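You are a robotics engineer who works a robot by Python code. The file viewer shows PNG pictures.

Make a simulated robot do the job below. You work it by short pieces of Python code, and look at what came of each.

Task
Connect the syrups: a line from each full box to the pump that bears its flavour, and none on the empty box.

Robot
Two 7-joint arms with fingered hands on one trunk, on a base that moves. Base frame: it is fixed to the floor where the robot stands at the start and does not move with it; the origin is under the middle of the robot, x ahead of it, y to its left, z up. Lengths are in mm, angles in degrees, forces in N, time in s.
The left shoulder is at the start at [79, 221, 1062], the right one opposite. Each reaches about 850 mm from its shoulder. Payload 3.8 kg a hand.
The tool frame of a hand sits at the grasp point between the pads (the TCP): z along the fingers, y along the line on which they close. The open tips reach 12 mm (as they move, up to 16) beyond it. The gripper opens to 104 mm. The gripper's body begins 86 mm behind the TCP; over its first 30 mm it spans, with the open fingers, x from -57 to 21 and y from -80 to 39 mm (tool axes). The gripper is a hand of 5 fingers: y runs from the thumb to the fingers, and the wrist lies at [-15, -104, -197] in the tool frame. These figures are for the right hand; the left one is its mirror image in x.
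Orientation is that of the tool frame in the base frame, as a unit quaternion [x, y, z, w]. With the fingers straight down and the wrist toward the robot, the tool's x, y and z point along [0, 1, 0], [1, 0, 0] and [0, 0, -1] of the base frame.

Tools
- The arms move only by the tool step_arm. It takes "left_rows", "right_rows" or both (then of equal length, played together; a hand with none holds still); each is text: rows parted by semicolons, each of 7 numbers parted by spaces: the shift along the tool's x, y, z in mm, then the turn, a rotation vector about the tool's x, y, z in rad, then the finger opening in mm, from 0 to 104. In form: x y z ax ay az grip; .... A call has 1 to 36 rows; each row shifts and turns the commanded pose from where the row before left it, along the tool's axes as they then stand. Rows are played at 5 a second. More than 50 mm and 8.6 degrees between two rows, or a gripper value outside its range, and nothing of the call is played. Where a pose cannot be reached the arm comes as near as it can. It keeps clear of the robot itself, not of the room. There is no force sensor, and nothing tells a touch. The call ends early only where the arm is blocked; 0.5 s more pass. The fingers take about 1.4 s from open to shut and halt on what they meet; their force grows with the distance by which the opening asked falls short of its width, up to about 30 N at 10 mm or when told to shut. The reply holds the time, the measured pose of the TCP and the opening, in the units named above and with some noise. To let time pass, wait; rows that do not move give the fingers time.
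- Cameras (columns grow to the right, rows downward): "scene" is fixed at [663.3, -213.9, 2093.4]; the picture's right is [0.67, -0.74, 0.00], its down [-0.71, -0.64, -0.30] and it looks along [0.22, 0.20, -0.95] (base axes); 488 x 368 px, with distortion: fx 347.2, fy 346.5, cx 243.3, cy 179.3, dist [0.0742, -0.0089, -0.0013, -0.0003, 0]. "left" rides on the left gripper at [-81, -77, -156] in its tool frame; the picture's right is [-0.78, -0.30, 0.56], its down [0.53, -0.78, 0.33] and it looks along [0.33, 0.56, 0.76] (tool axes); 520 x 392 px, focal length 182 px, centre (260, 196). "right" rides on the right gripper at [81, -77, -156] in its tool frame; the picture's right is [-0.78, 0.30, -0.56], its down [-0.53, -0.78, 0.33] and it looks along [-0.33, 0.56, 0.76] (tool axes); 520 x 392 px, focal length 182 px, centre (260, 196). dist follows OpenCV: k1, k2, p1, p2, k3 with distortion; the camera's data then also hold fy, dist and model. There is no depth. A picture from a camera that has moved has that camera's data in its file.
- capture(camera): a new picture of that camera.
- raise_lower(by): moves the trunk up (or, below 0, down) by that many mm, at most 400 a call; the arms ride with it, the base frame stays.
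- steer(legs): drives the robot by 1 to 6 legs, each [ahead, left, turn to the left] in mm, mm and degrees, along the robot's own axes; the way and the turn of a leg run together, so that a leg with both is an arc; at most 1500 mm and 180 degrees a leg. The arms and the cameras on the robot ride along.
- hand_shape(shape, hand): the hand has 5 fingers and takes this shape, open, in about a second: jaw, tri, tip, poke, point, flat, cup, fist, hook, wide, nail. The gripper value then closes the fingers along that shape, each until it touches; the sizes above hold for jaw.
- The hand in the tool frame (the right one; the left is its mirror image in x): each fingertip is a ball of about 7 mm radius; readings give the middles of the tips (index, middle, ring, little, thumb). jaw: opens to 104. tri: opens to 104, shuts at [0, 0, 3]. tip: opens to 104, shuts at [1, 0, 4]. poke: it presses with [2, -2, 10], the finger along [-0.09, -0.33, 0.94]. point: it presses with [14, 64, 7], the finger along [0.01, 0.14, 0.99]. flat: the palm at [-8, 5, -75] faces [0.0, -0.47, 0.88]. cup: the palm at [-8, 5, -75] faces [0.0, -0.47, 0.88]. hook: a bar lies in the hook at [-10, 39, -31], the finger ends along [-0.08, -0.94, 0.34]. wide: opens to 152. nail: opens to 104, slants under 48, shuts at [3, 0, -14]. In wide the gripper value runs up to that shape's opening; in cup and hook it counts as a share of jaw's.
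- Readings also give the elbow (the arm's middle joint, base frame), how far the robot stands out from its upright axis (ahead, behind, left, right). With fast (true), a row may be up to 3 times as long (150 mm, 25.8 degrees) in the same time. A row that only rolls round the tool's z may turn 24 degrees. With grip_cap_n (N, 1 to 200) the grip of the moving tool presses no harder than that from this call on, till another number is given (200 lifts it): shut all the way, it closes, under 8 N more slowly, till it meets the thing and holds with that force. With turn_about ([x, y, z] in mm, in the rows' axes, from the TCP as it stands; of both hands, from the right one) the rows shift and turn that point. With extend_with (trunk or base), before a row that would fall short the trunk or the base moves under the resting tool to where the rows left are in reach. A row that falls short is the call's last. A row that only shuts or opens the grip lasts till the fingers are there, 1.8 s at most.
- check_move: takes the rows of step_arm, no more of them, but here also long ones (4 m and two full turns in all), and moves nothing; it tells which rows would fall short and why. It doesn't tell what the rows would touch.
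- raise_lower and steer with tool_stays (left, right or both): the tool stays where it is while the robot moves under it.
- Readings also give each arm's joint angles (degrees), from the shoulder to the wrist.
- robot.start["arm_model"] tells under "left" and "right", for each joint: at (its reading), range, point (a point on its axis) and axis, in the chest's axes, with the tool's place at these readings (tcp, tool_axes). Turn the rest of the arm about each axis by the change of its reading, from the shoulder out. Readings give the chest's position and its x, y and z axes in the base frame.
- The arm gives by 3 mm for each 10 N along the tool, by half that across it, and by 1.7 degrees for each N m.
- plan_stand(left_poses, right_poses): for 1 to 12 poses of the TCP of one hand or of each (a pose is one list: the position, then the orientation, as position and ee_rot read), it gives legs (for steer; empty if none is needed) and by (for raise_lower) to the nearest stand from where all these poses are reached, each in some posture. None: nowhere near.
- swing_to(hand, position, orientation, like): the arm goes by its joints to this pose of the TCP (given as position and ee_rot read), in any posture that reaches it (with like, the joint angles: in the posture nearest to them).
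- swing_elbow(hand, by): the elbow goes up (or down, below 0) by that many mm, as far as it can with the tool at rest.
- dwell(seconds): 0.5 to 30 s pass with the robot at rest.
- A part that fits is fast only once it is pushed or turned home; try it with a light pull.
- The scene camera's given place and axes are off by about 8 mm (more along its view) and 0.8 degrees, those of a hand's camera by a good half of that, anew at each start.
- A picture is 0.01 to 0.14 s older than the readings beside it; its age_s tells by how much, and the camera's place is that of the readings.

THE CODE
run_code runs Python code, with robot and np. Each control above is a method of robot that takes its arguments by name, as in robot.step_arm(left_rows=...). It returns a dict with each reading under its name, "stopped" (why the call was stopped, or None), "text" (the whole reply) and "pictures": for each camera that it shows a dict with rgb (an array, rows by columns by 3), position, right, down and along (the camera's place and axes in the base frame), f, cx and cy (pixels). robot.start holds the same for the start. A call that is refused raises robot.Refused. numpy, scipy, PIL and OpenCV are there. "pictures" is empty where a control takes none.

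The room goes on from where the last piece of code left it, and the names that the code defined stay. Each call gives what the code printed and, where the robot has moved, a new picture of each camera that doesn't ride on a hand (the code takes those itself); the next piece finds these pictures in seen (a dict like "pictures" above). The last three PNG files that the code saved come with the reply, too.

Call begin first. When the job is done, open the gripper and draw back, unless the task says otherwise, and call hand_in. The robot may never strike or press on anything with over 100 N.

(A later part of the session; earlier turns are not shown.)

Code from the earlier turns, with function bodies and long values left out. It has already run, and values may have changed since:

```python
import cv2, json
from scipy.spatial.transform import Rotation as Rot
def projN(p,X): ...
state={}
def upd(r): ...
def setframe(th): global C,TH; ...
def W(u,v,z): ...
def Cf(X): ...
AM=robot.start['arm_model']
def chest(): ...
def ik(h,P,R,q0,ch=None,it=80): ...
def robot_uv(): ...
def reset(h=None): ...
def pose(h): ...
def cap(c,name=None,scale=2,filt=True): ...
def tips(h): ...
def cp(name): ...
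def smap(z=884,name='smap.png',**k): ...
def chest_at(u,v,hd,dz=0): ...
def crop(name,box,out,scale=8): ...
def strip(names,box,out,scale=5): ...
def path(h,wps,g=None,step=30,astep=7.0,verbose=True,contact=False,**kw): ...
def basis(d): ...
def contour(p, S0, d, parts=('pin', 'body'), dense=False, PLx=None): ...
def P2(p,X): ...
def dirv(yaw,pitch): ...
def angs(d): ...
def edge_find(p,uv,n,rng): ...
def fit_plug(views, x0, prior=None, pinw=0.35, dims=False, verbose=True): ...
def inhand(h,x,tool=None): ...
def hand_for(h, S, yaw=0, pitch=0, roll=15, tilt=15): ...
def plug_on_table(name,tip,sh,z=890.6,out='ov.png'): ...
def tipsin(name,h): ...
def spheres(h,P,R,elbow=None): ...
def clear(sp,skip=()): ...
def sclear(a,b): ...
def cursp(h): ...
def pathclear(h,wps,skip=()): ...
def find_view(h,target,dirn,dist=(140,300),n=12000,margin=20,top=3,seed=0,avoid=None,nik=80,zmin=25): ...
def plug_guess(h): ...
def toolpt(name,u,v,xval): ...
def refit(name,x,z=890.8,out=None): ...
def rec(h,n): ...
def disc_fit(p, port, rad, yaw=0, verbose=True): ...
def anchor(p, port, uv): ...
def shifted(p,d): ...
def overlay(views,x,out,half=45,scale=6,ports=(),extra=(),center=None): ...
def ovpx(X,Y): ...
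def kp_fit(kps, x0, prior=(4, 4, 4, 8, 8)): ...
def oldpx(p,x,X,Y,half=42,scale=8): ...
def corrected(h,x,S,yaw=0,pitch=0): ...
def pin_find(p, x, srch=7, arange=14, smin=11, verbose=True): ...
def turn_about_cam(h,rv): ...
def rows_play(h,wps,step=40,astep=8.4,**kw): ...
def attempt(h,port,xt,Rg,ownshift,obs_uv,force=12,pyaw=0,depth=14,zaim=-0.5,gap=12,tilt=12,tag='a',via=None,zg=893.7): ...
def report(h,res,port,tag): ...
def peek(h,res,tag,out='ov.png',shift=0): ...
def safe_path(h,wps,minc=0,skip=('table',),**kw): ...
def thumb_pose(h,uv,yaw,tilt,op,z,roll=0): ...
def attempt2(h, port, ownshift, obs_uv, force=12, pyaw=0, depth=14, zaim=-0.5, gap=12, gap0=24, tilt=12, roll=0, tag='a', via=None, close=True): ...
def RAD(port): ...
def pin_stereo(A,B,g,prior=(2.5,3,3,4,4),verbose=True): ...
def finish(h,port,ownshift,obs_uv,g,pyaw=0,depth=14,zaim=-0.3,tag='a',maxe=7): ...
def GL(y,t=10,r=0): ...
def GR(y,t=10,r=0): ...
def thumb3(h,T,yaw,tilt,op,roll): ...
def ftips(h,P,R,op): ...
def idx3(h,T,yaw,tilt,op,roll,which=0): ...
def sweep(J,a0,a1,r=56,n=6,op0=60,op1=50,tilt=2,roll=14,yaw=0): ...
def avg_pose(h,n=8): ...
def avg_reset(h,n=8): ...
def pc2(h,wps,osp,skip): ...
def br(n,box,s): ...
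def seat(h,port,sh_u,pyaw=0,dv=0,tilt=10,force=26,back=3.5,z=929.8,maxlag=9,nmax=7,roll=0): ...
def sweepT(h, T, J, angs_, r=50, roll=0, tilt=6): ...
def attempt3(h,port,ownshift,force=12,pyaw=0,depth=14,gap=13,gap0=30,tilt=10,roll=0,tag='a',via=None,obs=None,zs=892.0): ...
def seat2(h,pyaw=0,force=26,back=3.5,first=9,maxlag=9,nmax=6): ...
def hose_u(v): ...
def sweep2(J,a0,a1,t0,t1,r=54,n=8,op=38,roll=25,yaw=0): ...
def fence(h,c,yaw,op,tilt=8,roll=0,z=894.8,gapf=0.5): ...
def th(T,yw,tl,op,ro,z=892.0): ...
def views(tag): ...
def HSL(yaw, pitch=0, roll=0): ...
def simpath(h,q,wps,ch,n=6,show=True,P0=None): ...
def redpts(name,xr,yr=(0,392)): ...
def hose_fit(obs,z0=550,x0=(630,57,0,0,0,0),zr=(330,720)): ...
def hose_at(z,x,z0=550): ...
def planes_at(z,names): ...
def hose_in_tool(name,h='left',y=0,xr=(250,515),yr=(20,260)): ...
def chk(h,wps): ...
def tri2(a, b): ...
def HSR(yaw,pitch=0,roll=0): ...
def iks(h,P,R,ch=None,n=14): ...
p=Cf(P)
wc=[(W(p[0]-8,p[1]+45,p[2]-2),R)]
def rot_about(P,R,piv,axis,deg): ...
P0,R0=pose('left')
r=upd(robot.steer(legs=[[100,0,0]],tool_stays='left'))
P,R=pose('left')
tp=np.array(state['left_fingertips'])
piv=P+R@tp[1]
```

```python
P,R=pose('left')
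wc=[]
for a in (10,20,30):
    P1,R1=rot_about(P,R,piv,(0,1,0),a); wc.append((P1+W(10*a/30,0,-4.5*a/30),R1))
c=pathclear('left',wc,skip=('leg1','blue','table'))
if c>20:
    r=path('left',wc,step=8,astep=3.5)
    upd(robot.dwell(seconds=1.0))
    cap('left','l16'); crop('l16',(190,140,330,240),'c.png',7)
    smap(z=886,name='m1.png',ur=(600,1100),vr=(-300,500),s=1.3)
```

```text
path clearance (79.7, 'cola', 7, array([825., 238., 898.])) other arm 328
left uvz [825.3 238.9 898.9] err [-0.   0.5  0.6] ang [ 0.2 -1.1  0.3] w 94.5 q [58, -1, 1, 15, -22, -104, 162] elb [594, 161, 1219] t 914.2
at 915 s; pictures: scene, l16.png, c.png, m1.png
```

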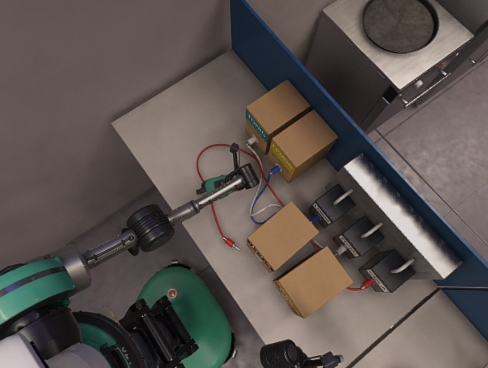

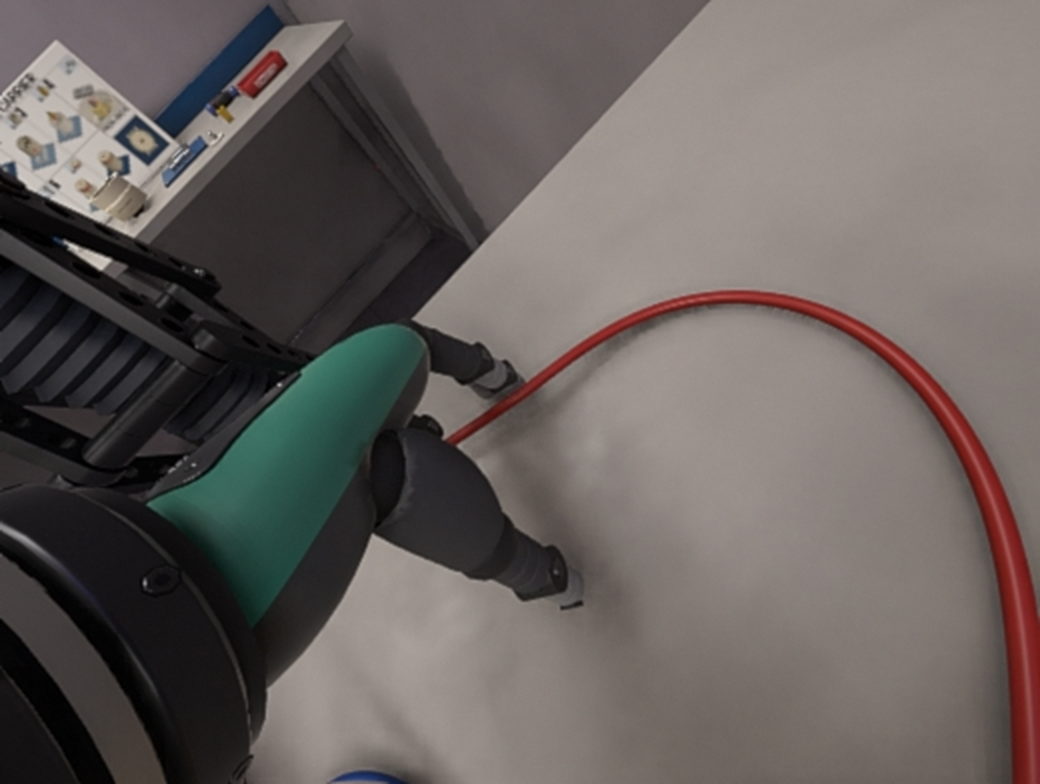

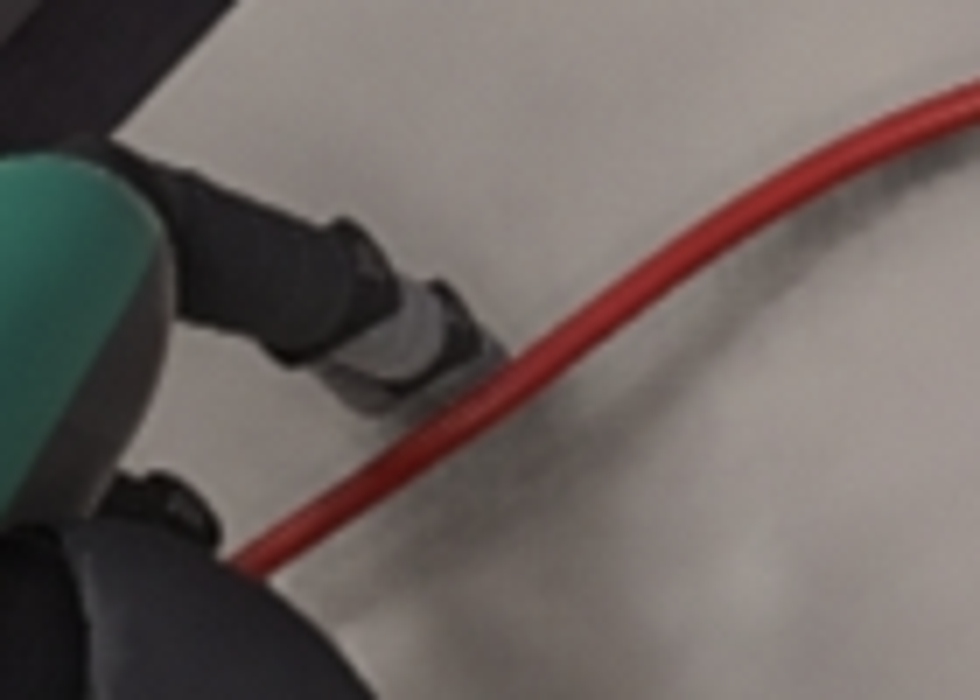

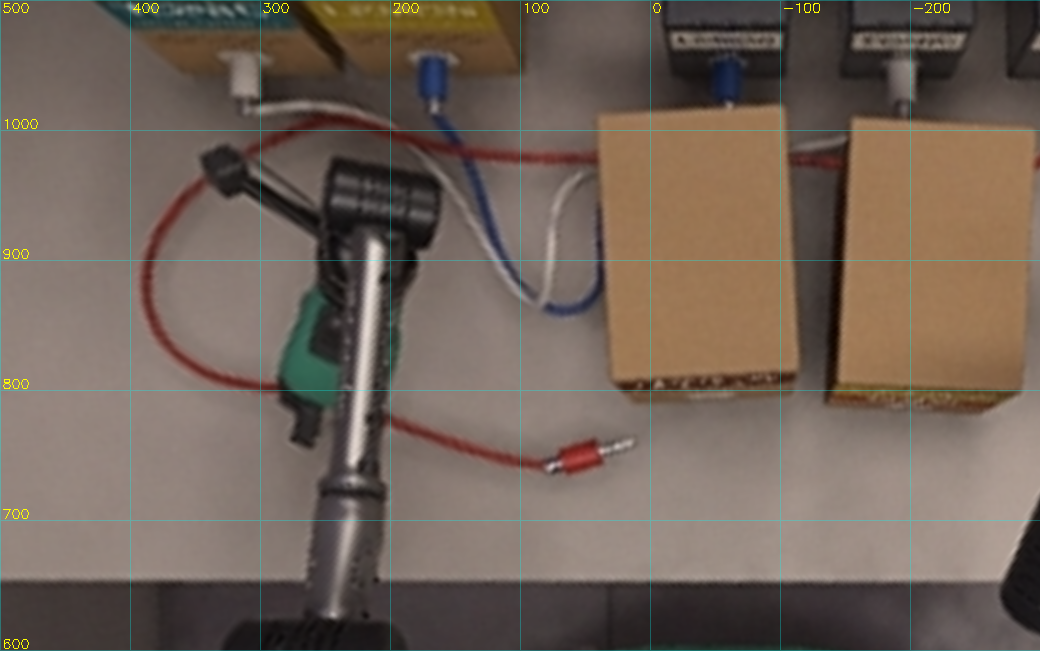

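```python
P,R=pose('left'); p=Cf(P)
r=path('left',[(W(p[0]-18,p[1]+3,p[2]),R)],step=9)
upd(robot.dwell(seconds=1.0))
cap('left','l16'); crop('l16',(190,140,330,240),'c.png',7)
smap(z=886,name='m1.png',ur=(600,1100),vr=(-300,500),s=1.3)
```

```text
left uvz [807.8 241.2 899.1] err [ 0.5 -0.2  0.7] ang [ 0.2 -0.6  0.1] w 96.9 q [45, -1, 1, 38, -23, -113, 158] elb [557, 161, 1162] t 916.5
at 918 s; pictures: scene, l16.png, c.png, m1.png
```

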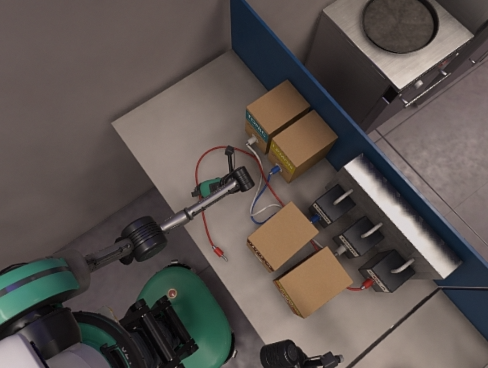

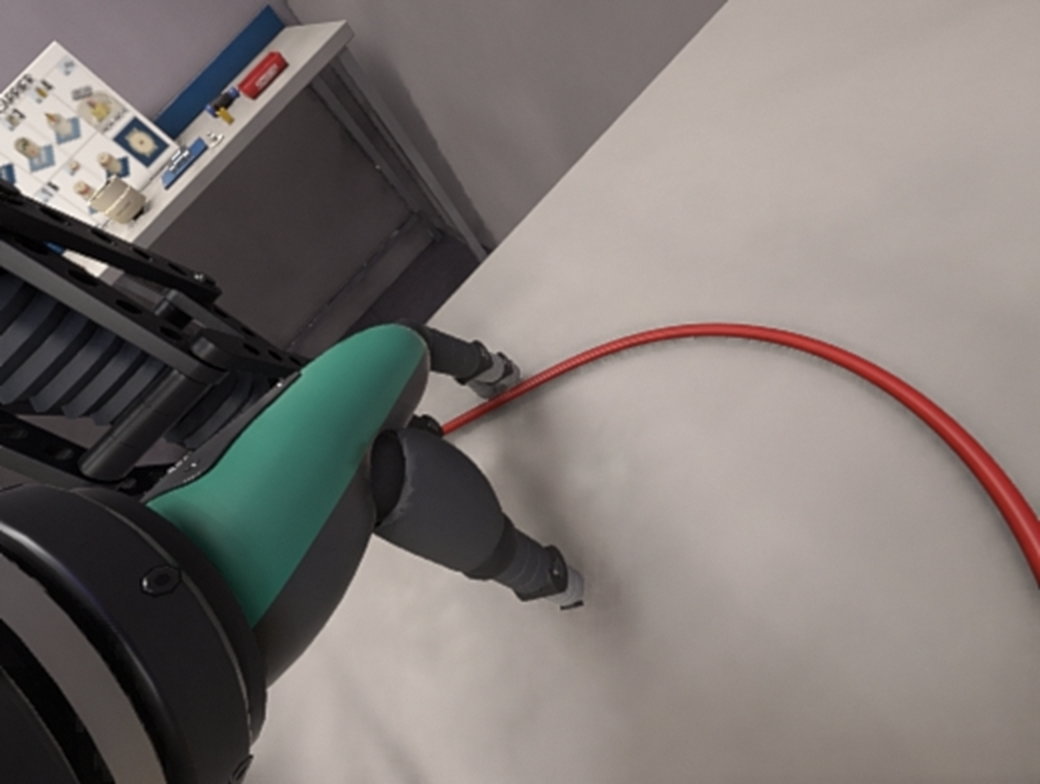

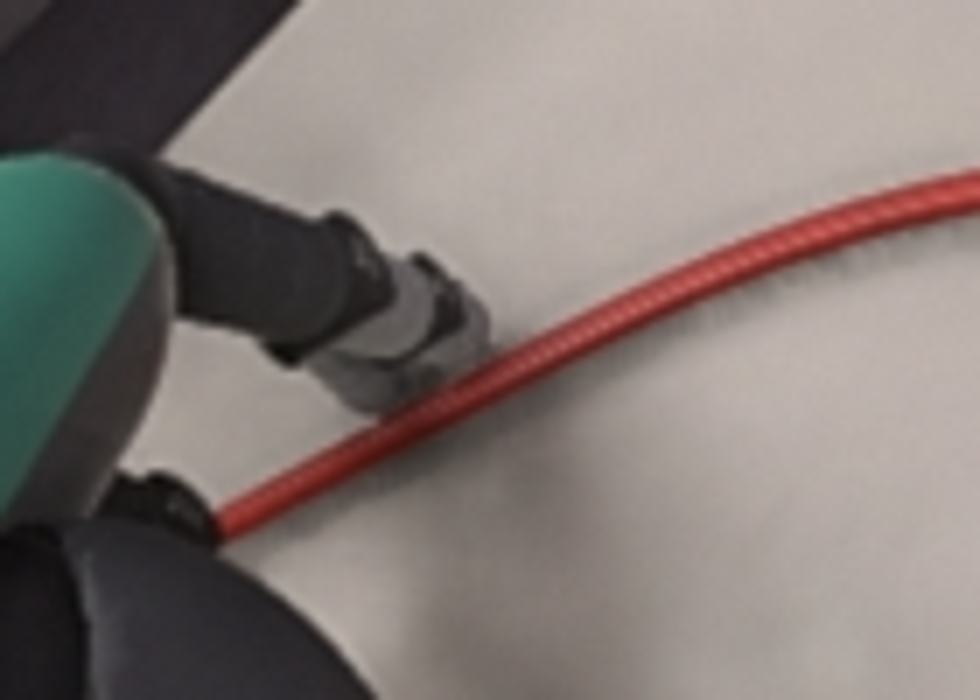

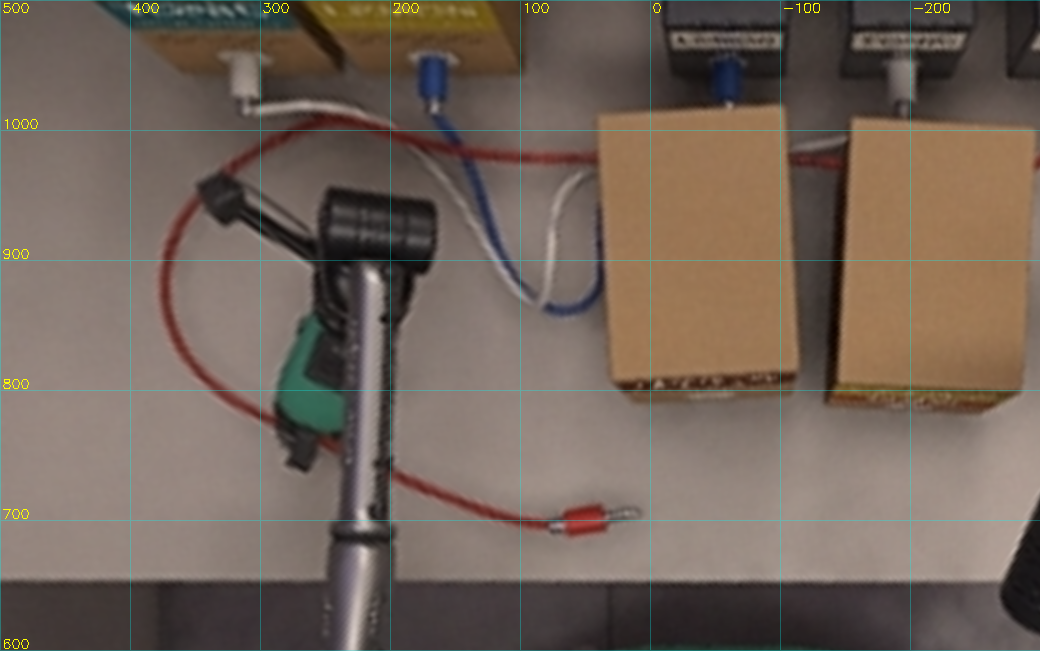

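```python
def redblob(p,ur=(640,860),vr=(-200,200)):
    # plug body centre in a scene picture
    us=np.arange(ur[0],ur[1],1.0); vs=np.arange(vr[0],vr[1],1.0); VV,UU=np.meshgrid(vs,us)
    u,v=projN(p,np.stack([UU,VV,np.full_like(UU,893)],-1)@C.T)
    im=cv2.remap(np.ascontiguousarray(p['rgb']).astype(np.float32),u.astype(np.float32),v.astype(np.float32),cv2.INTER_LINEAR)
    red=np.clip(im[...,0]-im[...,1]-25,0,60); k=cv2.GaussianBlur(red,(0,0),6); i,j=np.unravel_index(k.argmax(),k.shape); return us[i],vs[j]
P,R=pose('left'); p=Cf(P)
r=path('left',[(W(p[0]+30,p[1]-5,p[2]),R)],step=6)
upd(robot.dwell(seconds=0.8)); cap('scene','snow',0); print(state['time_s'],redblob(cp('snow')))
smap(z=886,name='m0.png',ur=(600,1100),vr=(-300,500),s=1.3)
import time
t0=state['time_s']
r=path('left',[(W(p[0]+2,p[1],p[2]),R)],step=50)
for i in range(8):
    cap('scene','snow',0); print(round(state['time_s']-t0,2),redblob(cp('snow'))); time.sleep(0.15)
smap(z=886,name='m1.png',ur=(600,1100),vr=(-300,500),s=1.3)
cap('left','l16')
```

```text
time_s: 919.0
left_position: [855.9, 79.6, 899.8]
left_ee_rot: [-0.471, 0.878, 0.029, 0.08]
left_width: 98.2
left_shape: tri
left_fingertips: [[-7.8, 56.8, 3.9], [9.3, 58.3, 3.4], [25.2, -8.1, -56.4], [37.1, -9.1, -62.8], [0.3, -57.4, 2.0]]
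left_joint angles: [59.7, -1.2, 1.5, 12.0, -22.3, -102.2, 162.8]
left_elbow: [619.2, 45.3, 1225.1]
left hand out of reach, approached as far as the arm can: row 5 (row 5: the arm is stretched; short by 6.0 mm and 0.0 degrees)
right_position: [680.6, -537.1, 1160.5]
right_ee_rot: [0.879, -0.283, 0.365, 0.116]
right_width: 69.7
right_shape: tri
right_fingerti
   !! large error
   RESET estimate
left uvz [825.7 237.9 899.6] err [-11.7   1.5   1.1] ang [-0.1 -0.3  0. ] w 98.2 q [60, -1, 2, 12, -22, -102, 163] elb [600, 161, 1225] t 919.0
919.8 (np.float64(698.0), np.float64(51.0))
left uvz [811.  243.6 898.5] err [ 1.6  2.2 -0. ] ang [-0.4 -0.   0. ] w 96.9 q [47, -1, 1, 35, -22, -112, 158] elb [564, 162, 1170] t 920.4
0.6 (np.float64(692.0), np.float64(49.0))
0.6 (np.float64(692.0), np.float64(49.0))
0.6 (np.float64(692.0), np.float64(49.0))
0.6 (np.float64(692.0), np.float64(49.0))
0.6 (np.float64(692.0), np.float64(49.0))
0.6 (np.float64(692.0), np.float64(49.0))
0.6 (np.float64(692.0), np.float64(49.0))
0.6 (np.float64(692.0), np.float64(49.0))
at 921 s; pictures: scene, m0.png, m1.png, l16.png
```

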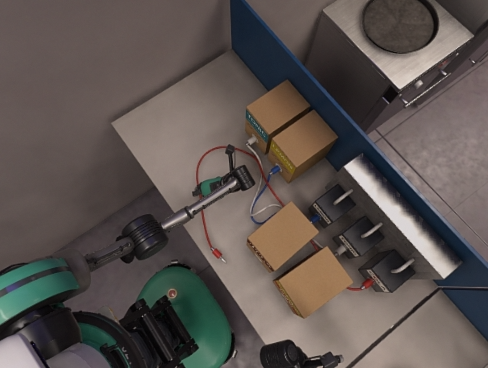

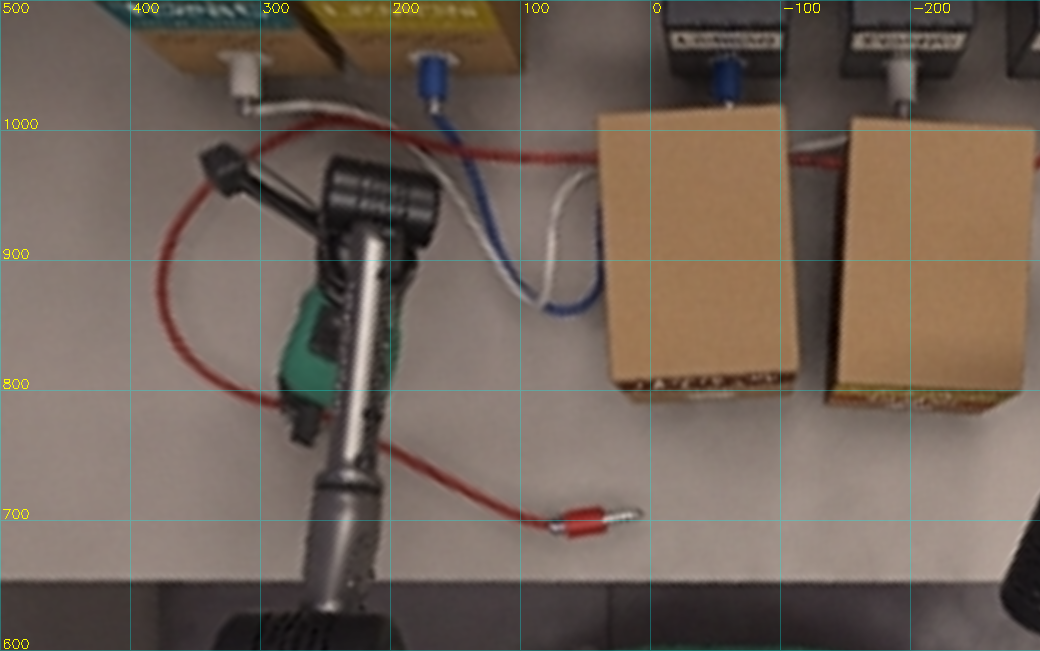

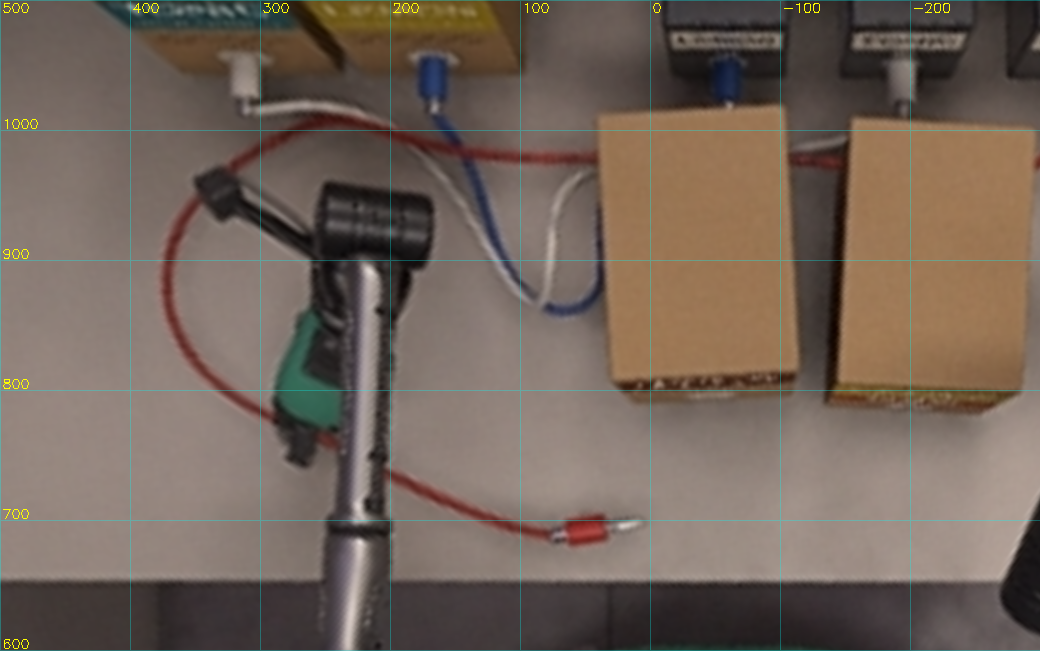

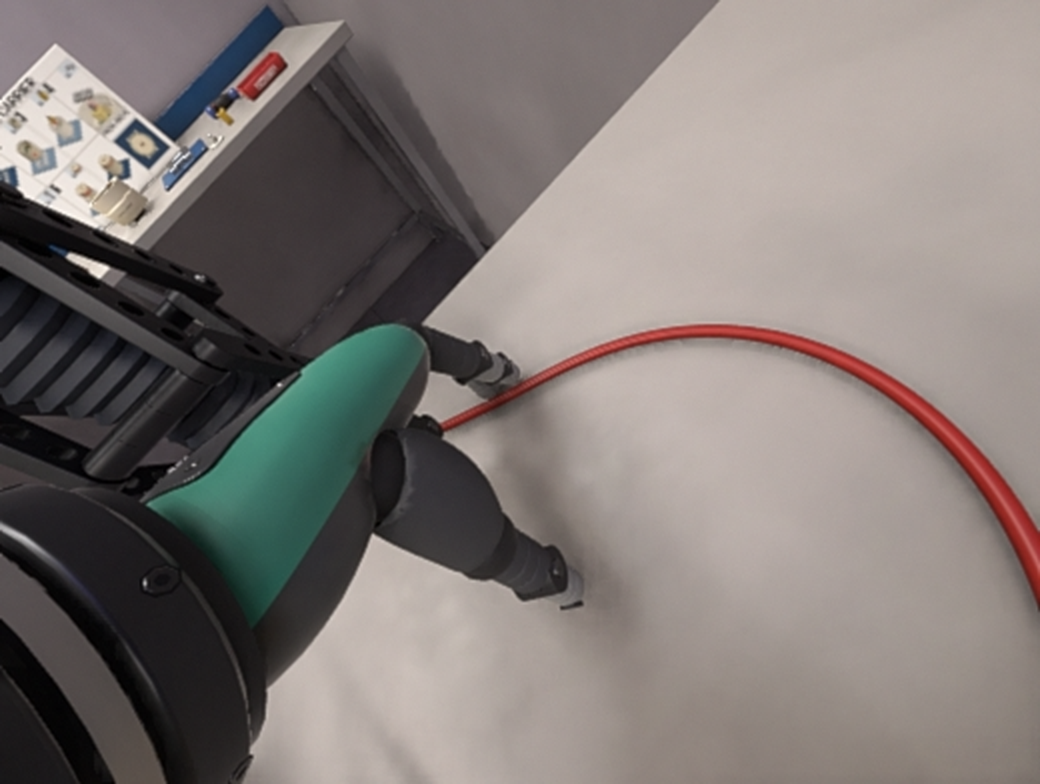

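```python
print(robot_uv(),state['chest position'],state['right_joint angles'],np.round(C.T@pose('left')[1],2).tolist())
def marg(h,q):
    lo,hi=np.array(AM[h]['range']).T; return min((q-lo).min(),(hi-q).min())
qr0=[125,10,-120,90,-65,105,-26]
Rl=pose('left')[1]
for dz in (0,-120):
  for u in (330,380,420):
    for v in (0,70,140):
      for hd in (0,-15):
        ch=chest_at(u,v,hd,dz); out=[]; ok=True
        q=qr0
        for P_,R_ in [(W(778,-49,929),GR(3,10,0)),(W(715,-30,895),GR(-10,10,0)),(W(730,60,895),GR(-50,10,0)),(W(745,115,895),GR(-82,10,0))]:
            q,ep,ea,el=ik('right',P_,R_,q,ch,it=50); out.append(round(max(ep,ea*5))); 
        ql,ep,ea,ell=ik('left',W(830,310,893),Rl,state['left_joint angles'],ch,it=50)
        if max(out)<3: print(dz,u,v,hd,out,q.round(),Cf(el).round(),'| L',round(max(ep,ea*5)),ql.round(),Cf(ell).round(), 'arms',round(sclear(spheres('right',P_,R_,el),spheres('left',W(830,310,893),Rl,ell))))
```

```text
[319.  -52.   -0.6] [275.5, -104.6, 1349.2] [100.1, 59.2, -111.4, 122.3, -133.7, 115.0, 8.4] [[-0.38, -0.92, 0.08], [-0.91, 0.39, 0.14], [-0.16, -0.02, -0.99]]
0 330 140 0 [0, 0, 0, 0] [ 65. -14. -99.  21. -86. 102.  32.] [ 589.   18. 1225.] | L 13 [  61.  -14.   13.    8.  -33. -103.  171.] [ 603.  301. 1235.] arms -32
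0 380 70 0 [0, 0, 0, 0] [  63.  -17. -100.   29.  -84.  101.   44.] [ 630.  -35. 1221.] | L 0 [  37.  -19.   23.   53.  -55. -112.  150.] [ 580.  207. 1143.] arms -39
0 380 140 0 [0, 0, 0, 0] [  68.    1. -105.   53.  -78.   96.   49.] [ 660.  -55. 1232.] | L 3 [  39.  -22.   17.   47.  -48. -114.  161.] [ 583.  261. 1153.] arms -32
0 420 70 0 [0, 0, 0, 0] [  65.   -8. -104.   50.  -79.   96.   56.] [ 687.  -79. 1221.] | L 6 [  27.  -22.   20.   69.  -56. -114.  145.] [ 579.  193. 1117.] arms -43
0 420 140 0 [0, 0, 0, 0] [  68.    6. -107.   67.  -77.   93.   57.] [ 701.  -82. 1232.] | L 36 [  27.  -22.   12.   64.  -50. -114.  155.] [ 579.  259. 1119.] arms -32
0 420 140 -15 [0, 0, 0, 0] [  64.  -14. -106.   47.  -84.  100.   46.] [ 637.  -42. 1222.] | L 42 [  21.  -22.   27.   82.  -58. -114.  148.] [ 582.  227. 1101.] arms -36
-120 330 70 0 [0, 0, 0, 0] [  79.  -17. -104.   30.  -69.  109.   44.] [ 606.  -37. 1168.] | L 39 [  55.  -22.   40.   51.  -75. -114.  141.] [ 581.  201. 1089.] arms -41
-120 330 140 0 [0, 0, 0, 0] [  85.    1. -110.   54.  -63.  104.   48.] [ 632.  -53. 1191.] | L 79 [  56.  -22.   34.   46.  -69. -114.  151.] [ 582.  269. 1092.] arms -32
-120 380 70 0 [0, 0, 0, 0] [  83.   -6. -107.   56.  -61.  101.   57.] [ 676.  -89. 1185.] | L 92 [  41.  -22.   28.   73.  -75. -114.  132.] [ 592.  197. 1039.] arms -41
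-120 380 140 0 [0, 0, 0, 0] [  87.    7. -110.   72.  -61.   98.   57.] [ 684.  -88. 1201.] | L 139 [  40.  -22.   22.   71.  -72. -114.  139.] [ 588.  264. 1036.] arms -32
-120 380 140 -15 [0, 0, 0, 0] [  83.  -14. -109.   51.  -66.  106.   46.] [ 623.  -49. 1184.] | L 125 [  38.  -22.   36.   88.  -81. -114.  131.] [ 606.  213. 1025.] arms -38
-120 420 0 0 [0, 0, 0, 0] [  79.  -17. -104.   49.  -64.  102.   63.] [ 696. -105. 1171.] | L 59 [  35.  -22.   30.   86.  -77. -114.  120.] [ 610.  127. 1018.] arms -53
-120 420 70 0 [0, 0, 0, 0] [  84.   -2. -108.   69.  -60.   97.   65.] [ 720. -110. 1190.] | L 113 [  32.  -22.   22.   86.  -76. -114.  126.] [ 600.  194. 1011.] arms -41
-120 420 70 -15 [0, 0, 0, 0] [  80.  -22. -106.   51.  -67.  105.   55.] [ 655.  -79. 1173.] | L 94 [  31.  -22.   36.  101.  -82. -114.  119.] [ 621.  150. 1003.] arms -48
-120 420 140 0 [0, 0, 0, 0] [  87.   11. -110.   83.  -61.   94.   64.] [ 723. -106. 1204.] | L 158 [  31.  -22.   15.   84.  -76. -114.  133.] [ 595.  260. 1009.] arms -32
-120 420 140 -15 [0, 0, 0, 0] [  85.   -9. -110.   67.  -63.  101.   54.] [ 666.  -79. 1195.] | L 147 [  30.  -22.   28.   99.  -83. -114.  127.] [ 615.  218. 1001.] arms -35
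at 921 s; pictures: none, as the robot has not moved
```

```python
avg_reset('left',6)
tp=np.array([[-9,57,3.6],[9,57.5,3.8],[0.3,-57.5,2.2]]); FT=tp[:2].mean(0)
P,R=pose('left'); print([Cf(P+R@t).round(1).tolist() for t in tp])
def fpose(u,v,z,R): return (W(u,v,z)-R@FT,R)
F0=Cf(P+R@FT)
seq=[(55,764,266),(30,778,274),(0,790,285),(-30,798,295),(-60,803,305),(-90,805,315),(-120,805,322)]
SW=[fpose(u,v,890.0,GL(y,2,8)) for y,u,v in seq]
print([[round(float((w[0]+w[1]@t)[2]),1) for t in tp] for w in SW[:2]])
print(pathclear('left',SW,skip=('leg1','blue','table')))
for k in (1,3,7): chk('left',SW[:k])
q=simpath('left',state['left_joint angles'],SW,chest())
```

```text
left avg - est [ 0.8  1.1 -0. ] [-0.2 -0.   0. ] t 920.4
[[762.2, 274.4, 895.1], [754.9, 258.2, 892.1], [864.0, 221.2, 897.6]]
[[890.4, 889.6, 907.4], [890.4, 889.6, 907.4]]
path clearance (76.6, 'cola', 7, array([802., 226., 902.])) other arm 333
76.6
every row is in reach
left fingertips at the last pose, as now bent (base frame): [[805.0, 122.0, 890.0], [793.0, 110.0, 890.0], [819.0, 56.0, 957.0], [811.0, 49.0, 963.0], [878.0, 34.0, 907.0]]
every row is in reach
left fingertips at the last pose, as now bent (base frame): [[836.0, 128.0, 890.0], [819.0, 131.0, 890.0], [791.0, 79.0, 957.0], [780.0, 81.0, 963.0], [806.0, 18.0, 907.0]]
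every row is in reach
left fingertips at the last pose, as now bent (base frame): [[845.0, 157.0, 890.0], [856.0, 170.0, 890.0], [825.0, 220.0, 958.0], [833.0, 229.0, 963.0], [764.0, 238.0, 908.0]]
[810. 234. 902.] [  41.  -14.   29.   54.  -52. -106.  130.] err 0.0 elb [ 538.  111. 1150.] (-1.4, 'table', 0)
[806. 225. 902.] [  30.  -12.   14.   67.  -46. -103.  109.] err 0.0 elb [ 498.  114. 1114.] (0.6, 'table', 0)
[790. 229. 902.] [ 16.  -3.   1.  85. -33. -98.  86.] err 0.0 elb [ 440.  153. 1077.] (0.6, 'table', 0)
[770. 246. 902.] [  6.   9.  -3.  98. -15. -89.  63.] err 0.0 elb [ 388.  215. 1065.] (0.6, 'table', 0)
[754. 277. 902.] [ -2.  27.  -3. 104.  10. -75.  41.] err 0.0 elb [ 352.  299. 1087.] (0.6, 'table', 0)
[749. 315. 902.] [ -4.  45.  -5.  99.  40. -60.  12.] err 0.0 elb [ 347.  375. 1140.] (0.6, 'table', 0)
[756. 350. 902.] [  6.  53. -13.  84.  71. -57. -32.] err 0.0 elb [ 378.  400. 1174.] (0.6, 'table', 0)
at 921 s; pictures: scene
```

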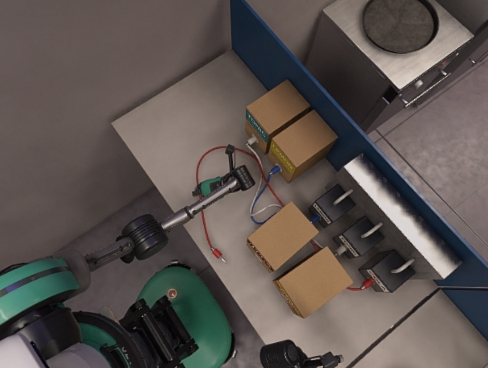

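```python
def tipsz(h='left'):
    P,R=pose(h); return [Cf(P+R@np.array(t)).round(1).tolist() for t in np.array(state[h+'_fingertips'])[[0,1,4]]]
for w in SW[:3]:
    r=path('left',[w],step=8,astep=5,verbose=False)
    avg_reset('left',4); cap('scene','snow',0)
    print(tipsz(),state['left_joint angles'],redblob(cp('snow')))
cap('left','l16')
smap(z=886,name='m1.png',ur=(600,1100),vr=(-300,500),s=1.3)
```

```text
left avg - est [-1.7 -1.7  0.7] [ 0.2  0.3 -0.1] t 921.8
[[767.0, 271.9, 892.3], [757.0, 256.2, 890.6], [854.4, 198.4, 908.1]] [37.2, 0.5, -0.5, 54.4, -19.0, -114.0, 141.5] (np.float64(689.0), np.float64(49.0))
left avg - est [0.6 0.5 0.8] [ 0.1 -0.2 -0.1] t 923.2
[[788.3, 277.2, 890.7], [771.1, 269.6, 889.9], [834.6, 176.1, 908.9]] [28.9, 3.8, -8.7, 67.9, -18.4, -110.4, 121.5] (np.float64(707.0), np.float64(53.0))
left avg - est [-0.4 -1.8 -1.1] [-0.1 -0.   0.1] t 925.1
[[798.8, 283.1, 888.7], [779.9, 282.3, 887.6], [789.2, 169.7, 906.9]] [18.5, 12.6, -15.5, 84.7, -12.5, -103.5, 99.5] (np.float64(720.0), np.float64(55.0))
at 925 s; pictures: scene, l16.png, m1.png
```

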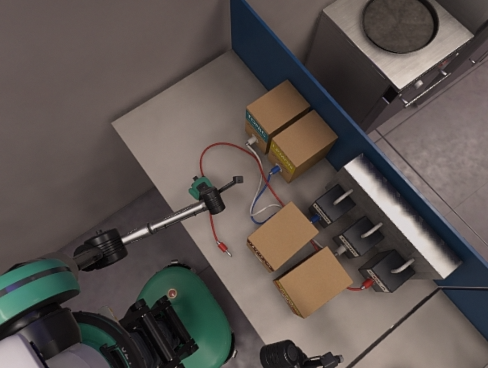

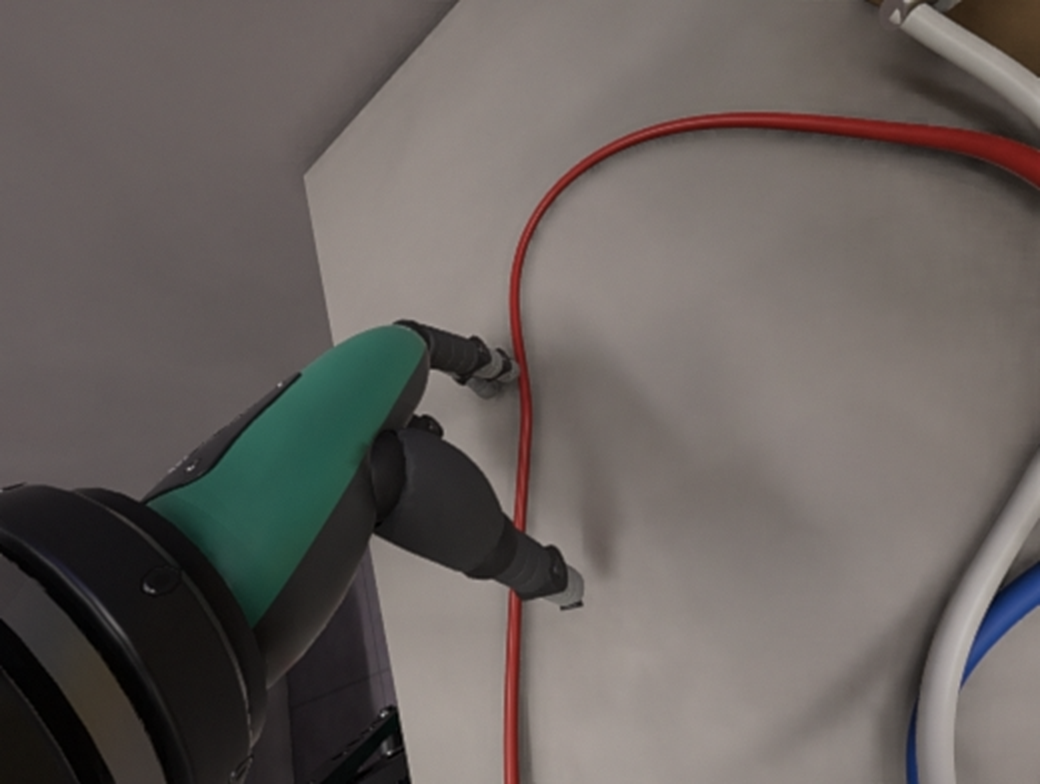

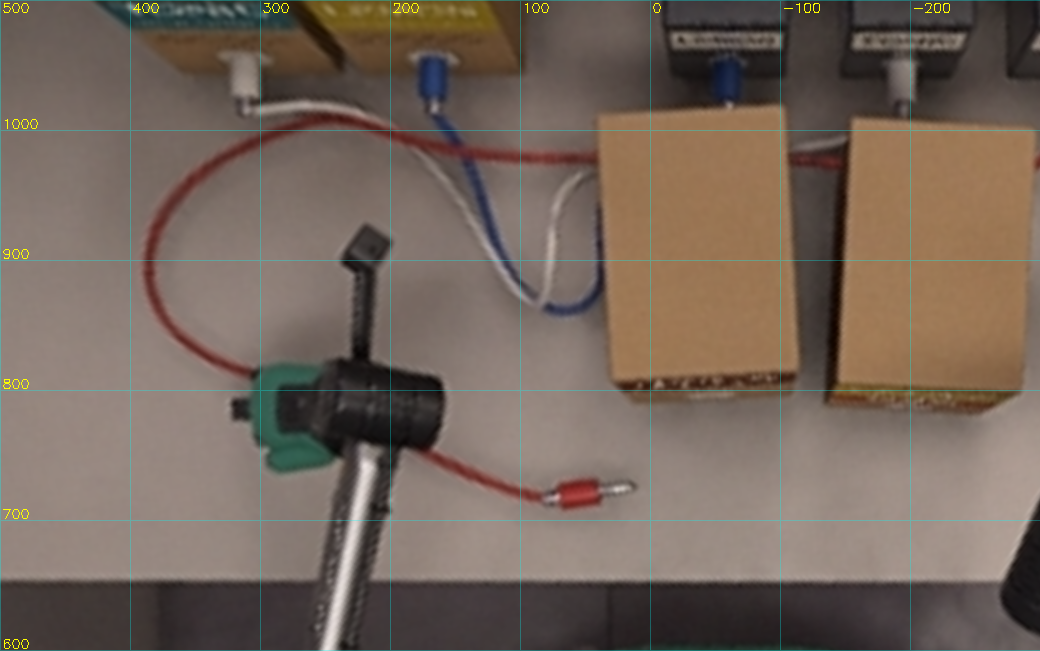

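```python
seq=[(-30,800,302),(-60,808,322),(-90,814,342),(-115,816,356)]
SW=[fpose(u,v,890.3,GL(y,2,8)) for y,u,v in seq]
if chk('left',SW):
  for w in SW:
    r=path('left',[w],step=8,astep=5,verbose=False)
    avg_reset('left',4); cap('scene','snow',0); b=redblob(cp('snow'))
    print(tipsz(),state['left_joint angles'],b)
    if b[0]<690: break
cap('left','l16')
smap(z=886,name='m1.png',ur=(600,1100),vr=(-300,500),s=1.3)
```

```text
every row is in reach
left fingertips at the last pose, as now bent (base frame): [[863.0, 190.0, 890.0], [874.0, 205.0, 889.0], [839.0, 253.0, 956.0], [845.0, 262.0, 962.0], [776.0, 264.0, 907.0]]
left avg - est [-0.3  0.6  0.1] [ 0.1 -0.  -0.1] t 927.2
[[800.0, 287.1, 890.4], [791.4, 307.0, 889.8], [742.5, 204.6, 908.0]] [8.5, 25.8, -15.9, 98.0, -1.0, -90.0, 76.7] (np.float64(717.0), np.float64(54.0))
left avg - est [ 1.4 -1.4 -0. ] [-0.2 -0.1 -0. ] t 928.9
[[804.9, 308.4, 890.0], [804.6, 328.1, 889.2], [711.7, 263.2, 908.8]] [0.6, 39.2, -10.9, 101.6, 18.7, -71.3, 49.7] (np.float64(742.0), np.float64(63.0))
left avg - est [-0.9  1.  -0.3] [-0.   0.1  0.2] t 930.8
[[804.6, 334.5, 890.0], [812.3, 353.0, 888.8], [699.5, 342.2, 908.8]] [-0.6, 52.6, -10.4, 94.2, 47.5, -55.1, 12.6] (np.float64(733.0), np.float64(85.0))
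left avg - est [-0.5  2.1 -0.4] [ 0.   0.1 -0. ] t 932.4
[[809.1, 351.1, 889.3], [818.8, 367.3, 888.6], [712.3, 405.9, 908.6]] [8.0, 54.6, -13.0, 79.1, 72.6, -56.4, -31.7] (np.float64(713.0), np.float64(102.0))
at 933 s; pictures: scene, l16.png, m1.png
```

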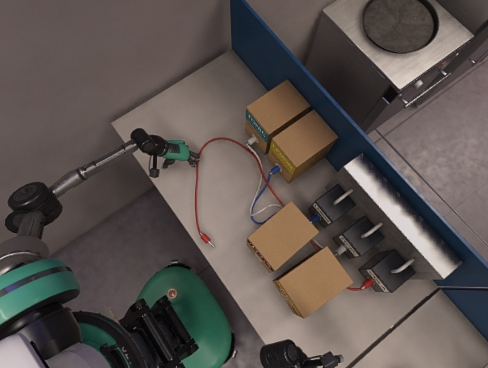

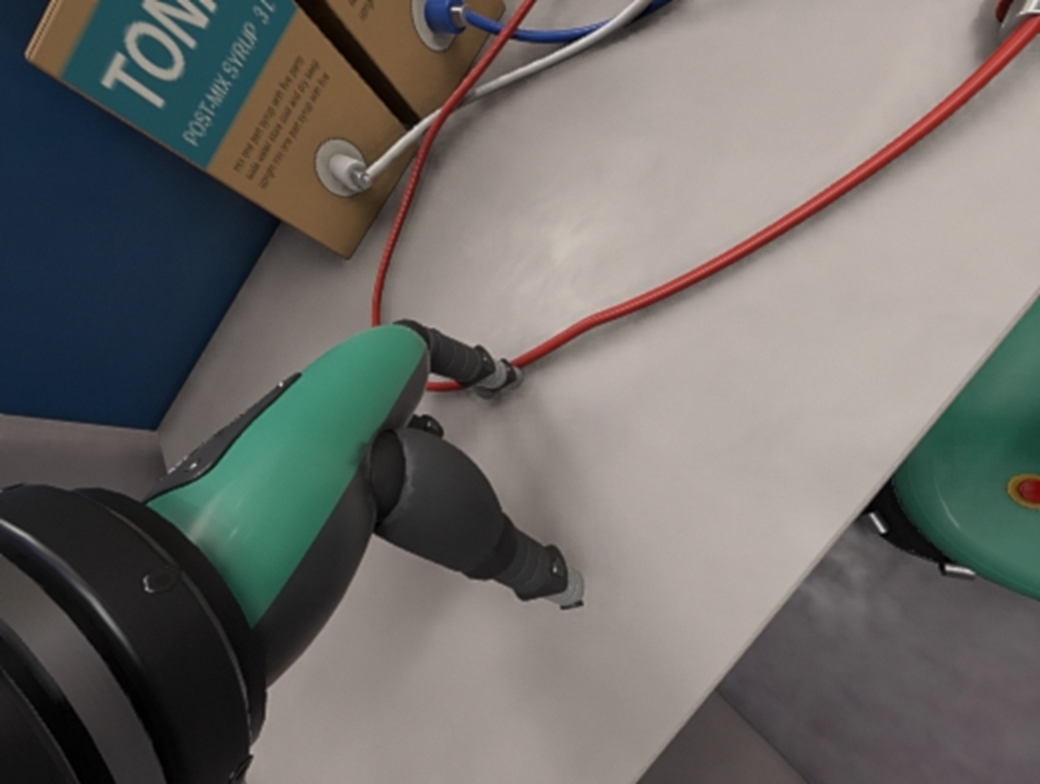

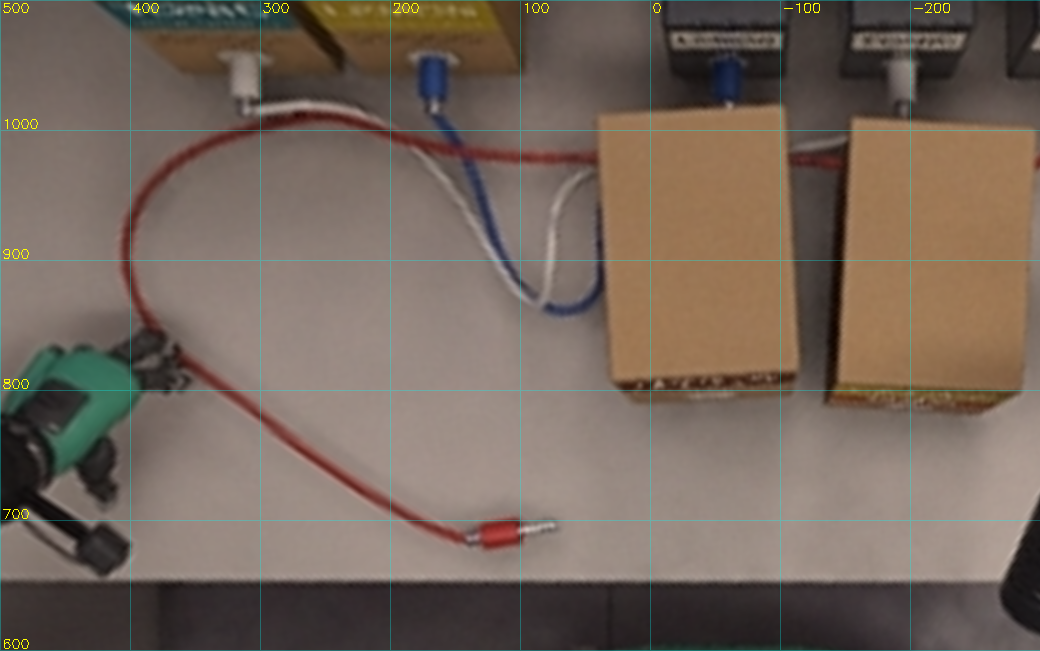

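```python
for y,u,v in [(-115,836,342),(-112,852,330)]:
    w=fpose(u,v,890.3,GL(y,2,8))
    r=path('left',[w],step=6,astep=5,verbose=False)
    upd(robot.dwell(seconds=0.5))
    avg_reset('left',4); cap('scene','snow',0); b=redblob(cp('snow'))
    print(tipsz(),state['left_joint angles'],b)
cap('left','l16')
smap(z=886,name='m1.png',ur=(600,1100),vr=(-300,500),s=1.3)
```

```text
left avg - est [ 1.3 -2.3  0.2] [ 0.  -0.1 -0. ] t 935.9
[[829.8, 334.9, 890.9], [840.5, 347.9, 890.5], [734.4, 386.6, 908.6]] [12.8, 51.4, -15.9, 77.6, 69.0, -56.8, -29.7] (np.float64(677.0), np.float64(115.0))
left avg - est [-1.5 -0.4  1.4] [ 0.1  0.1 -0.3] t 937.5
[[842.3, 324.4, 891.8], [852.4, 337.9, 891.2], [744.8, 371.8, 910.6]] [15.6, 49.6, -17.7, 77.1, 65.1, -57.5, -24.4] (np.float64(680.0), np.float64(115.0))
at 938 s; pictures: scene, l16.png, m1.png
```

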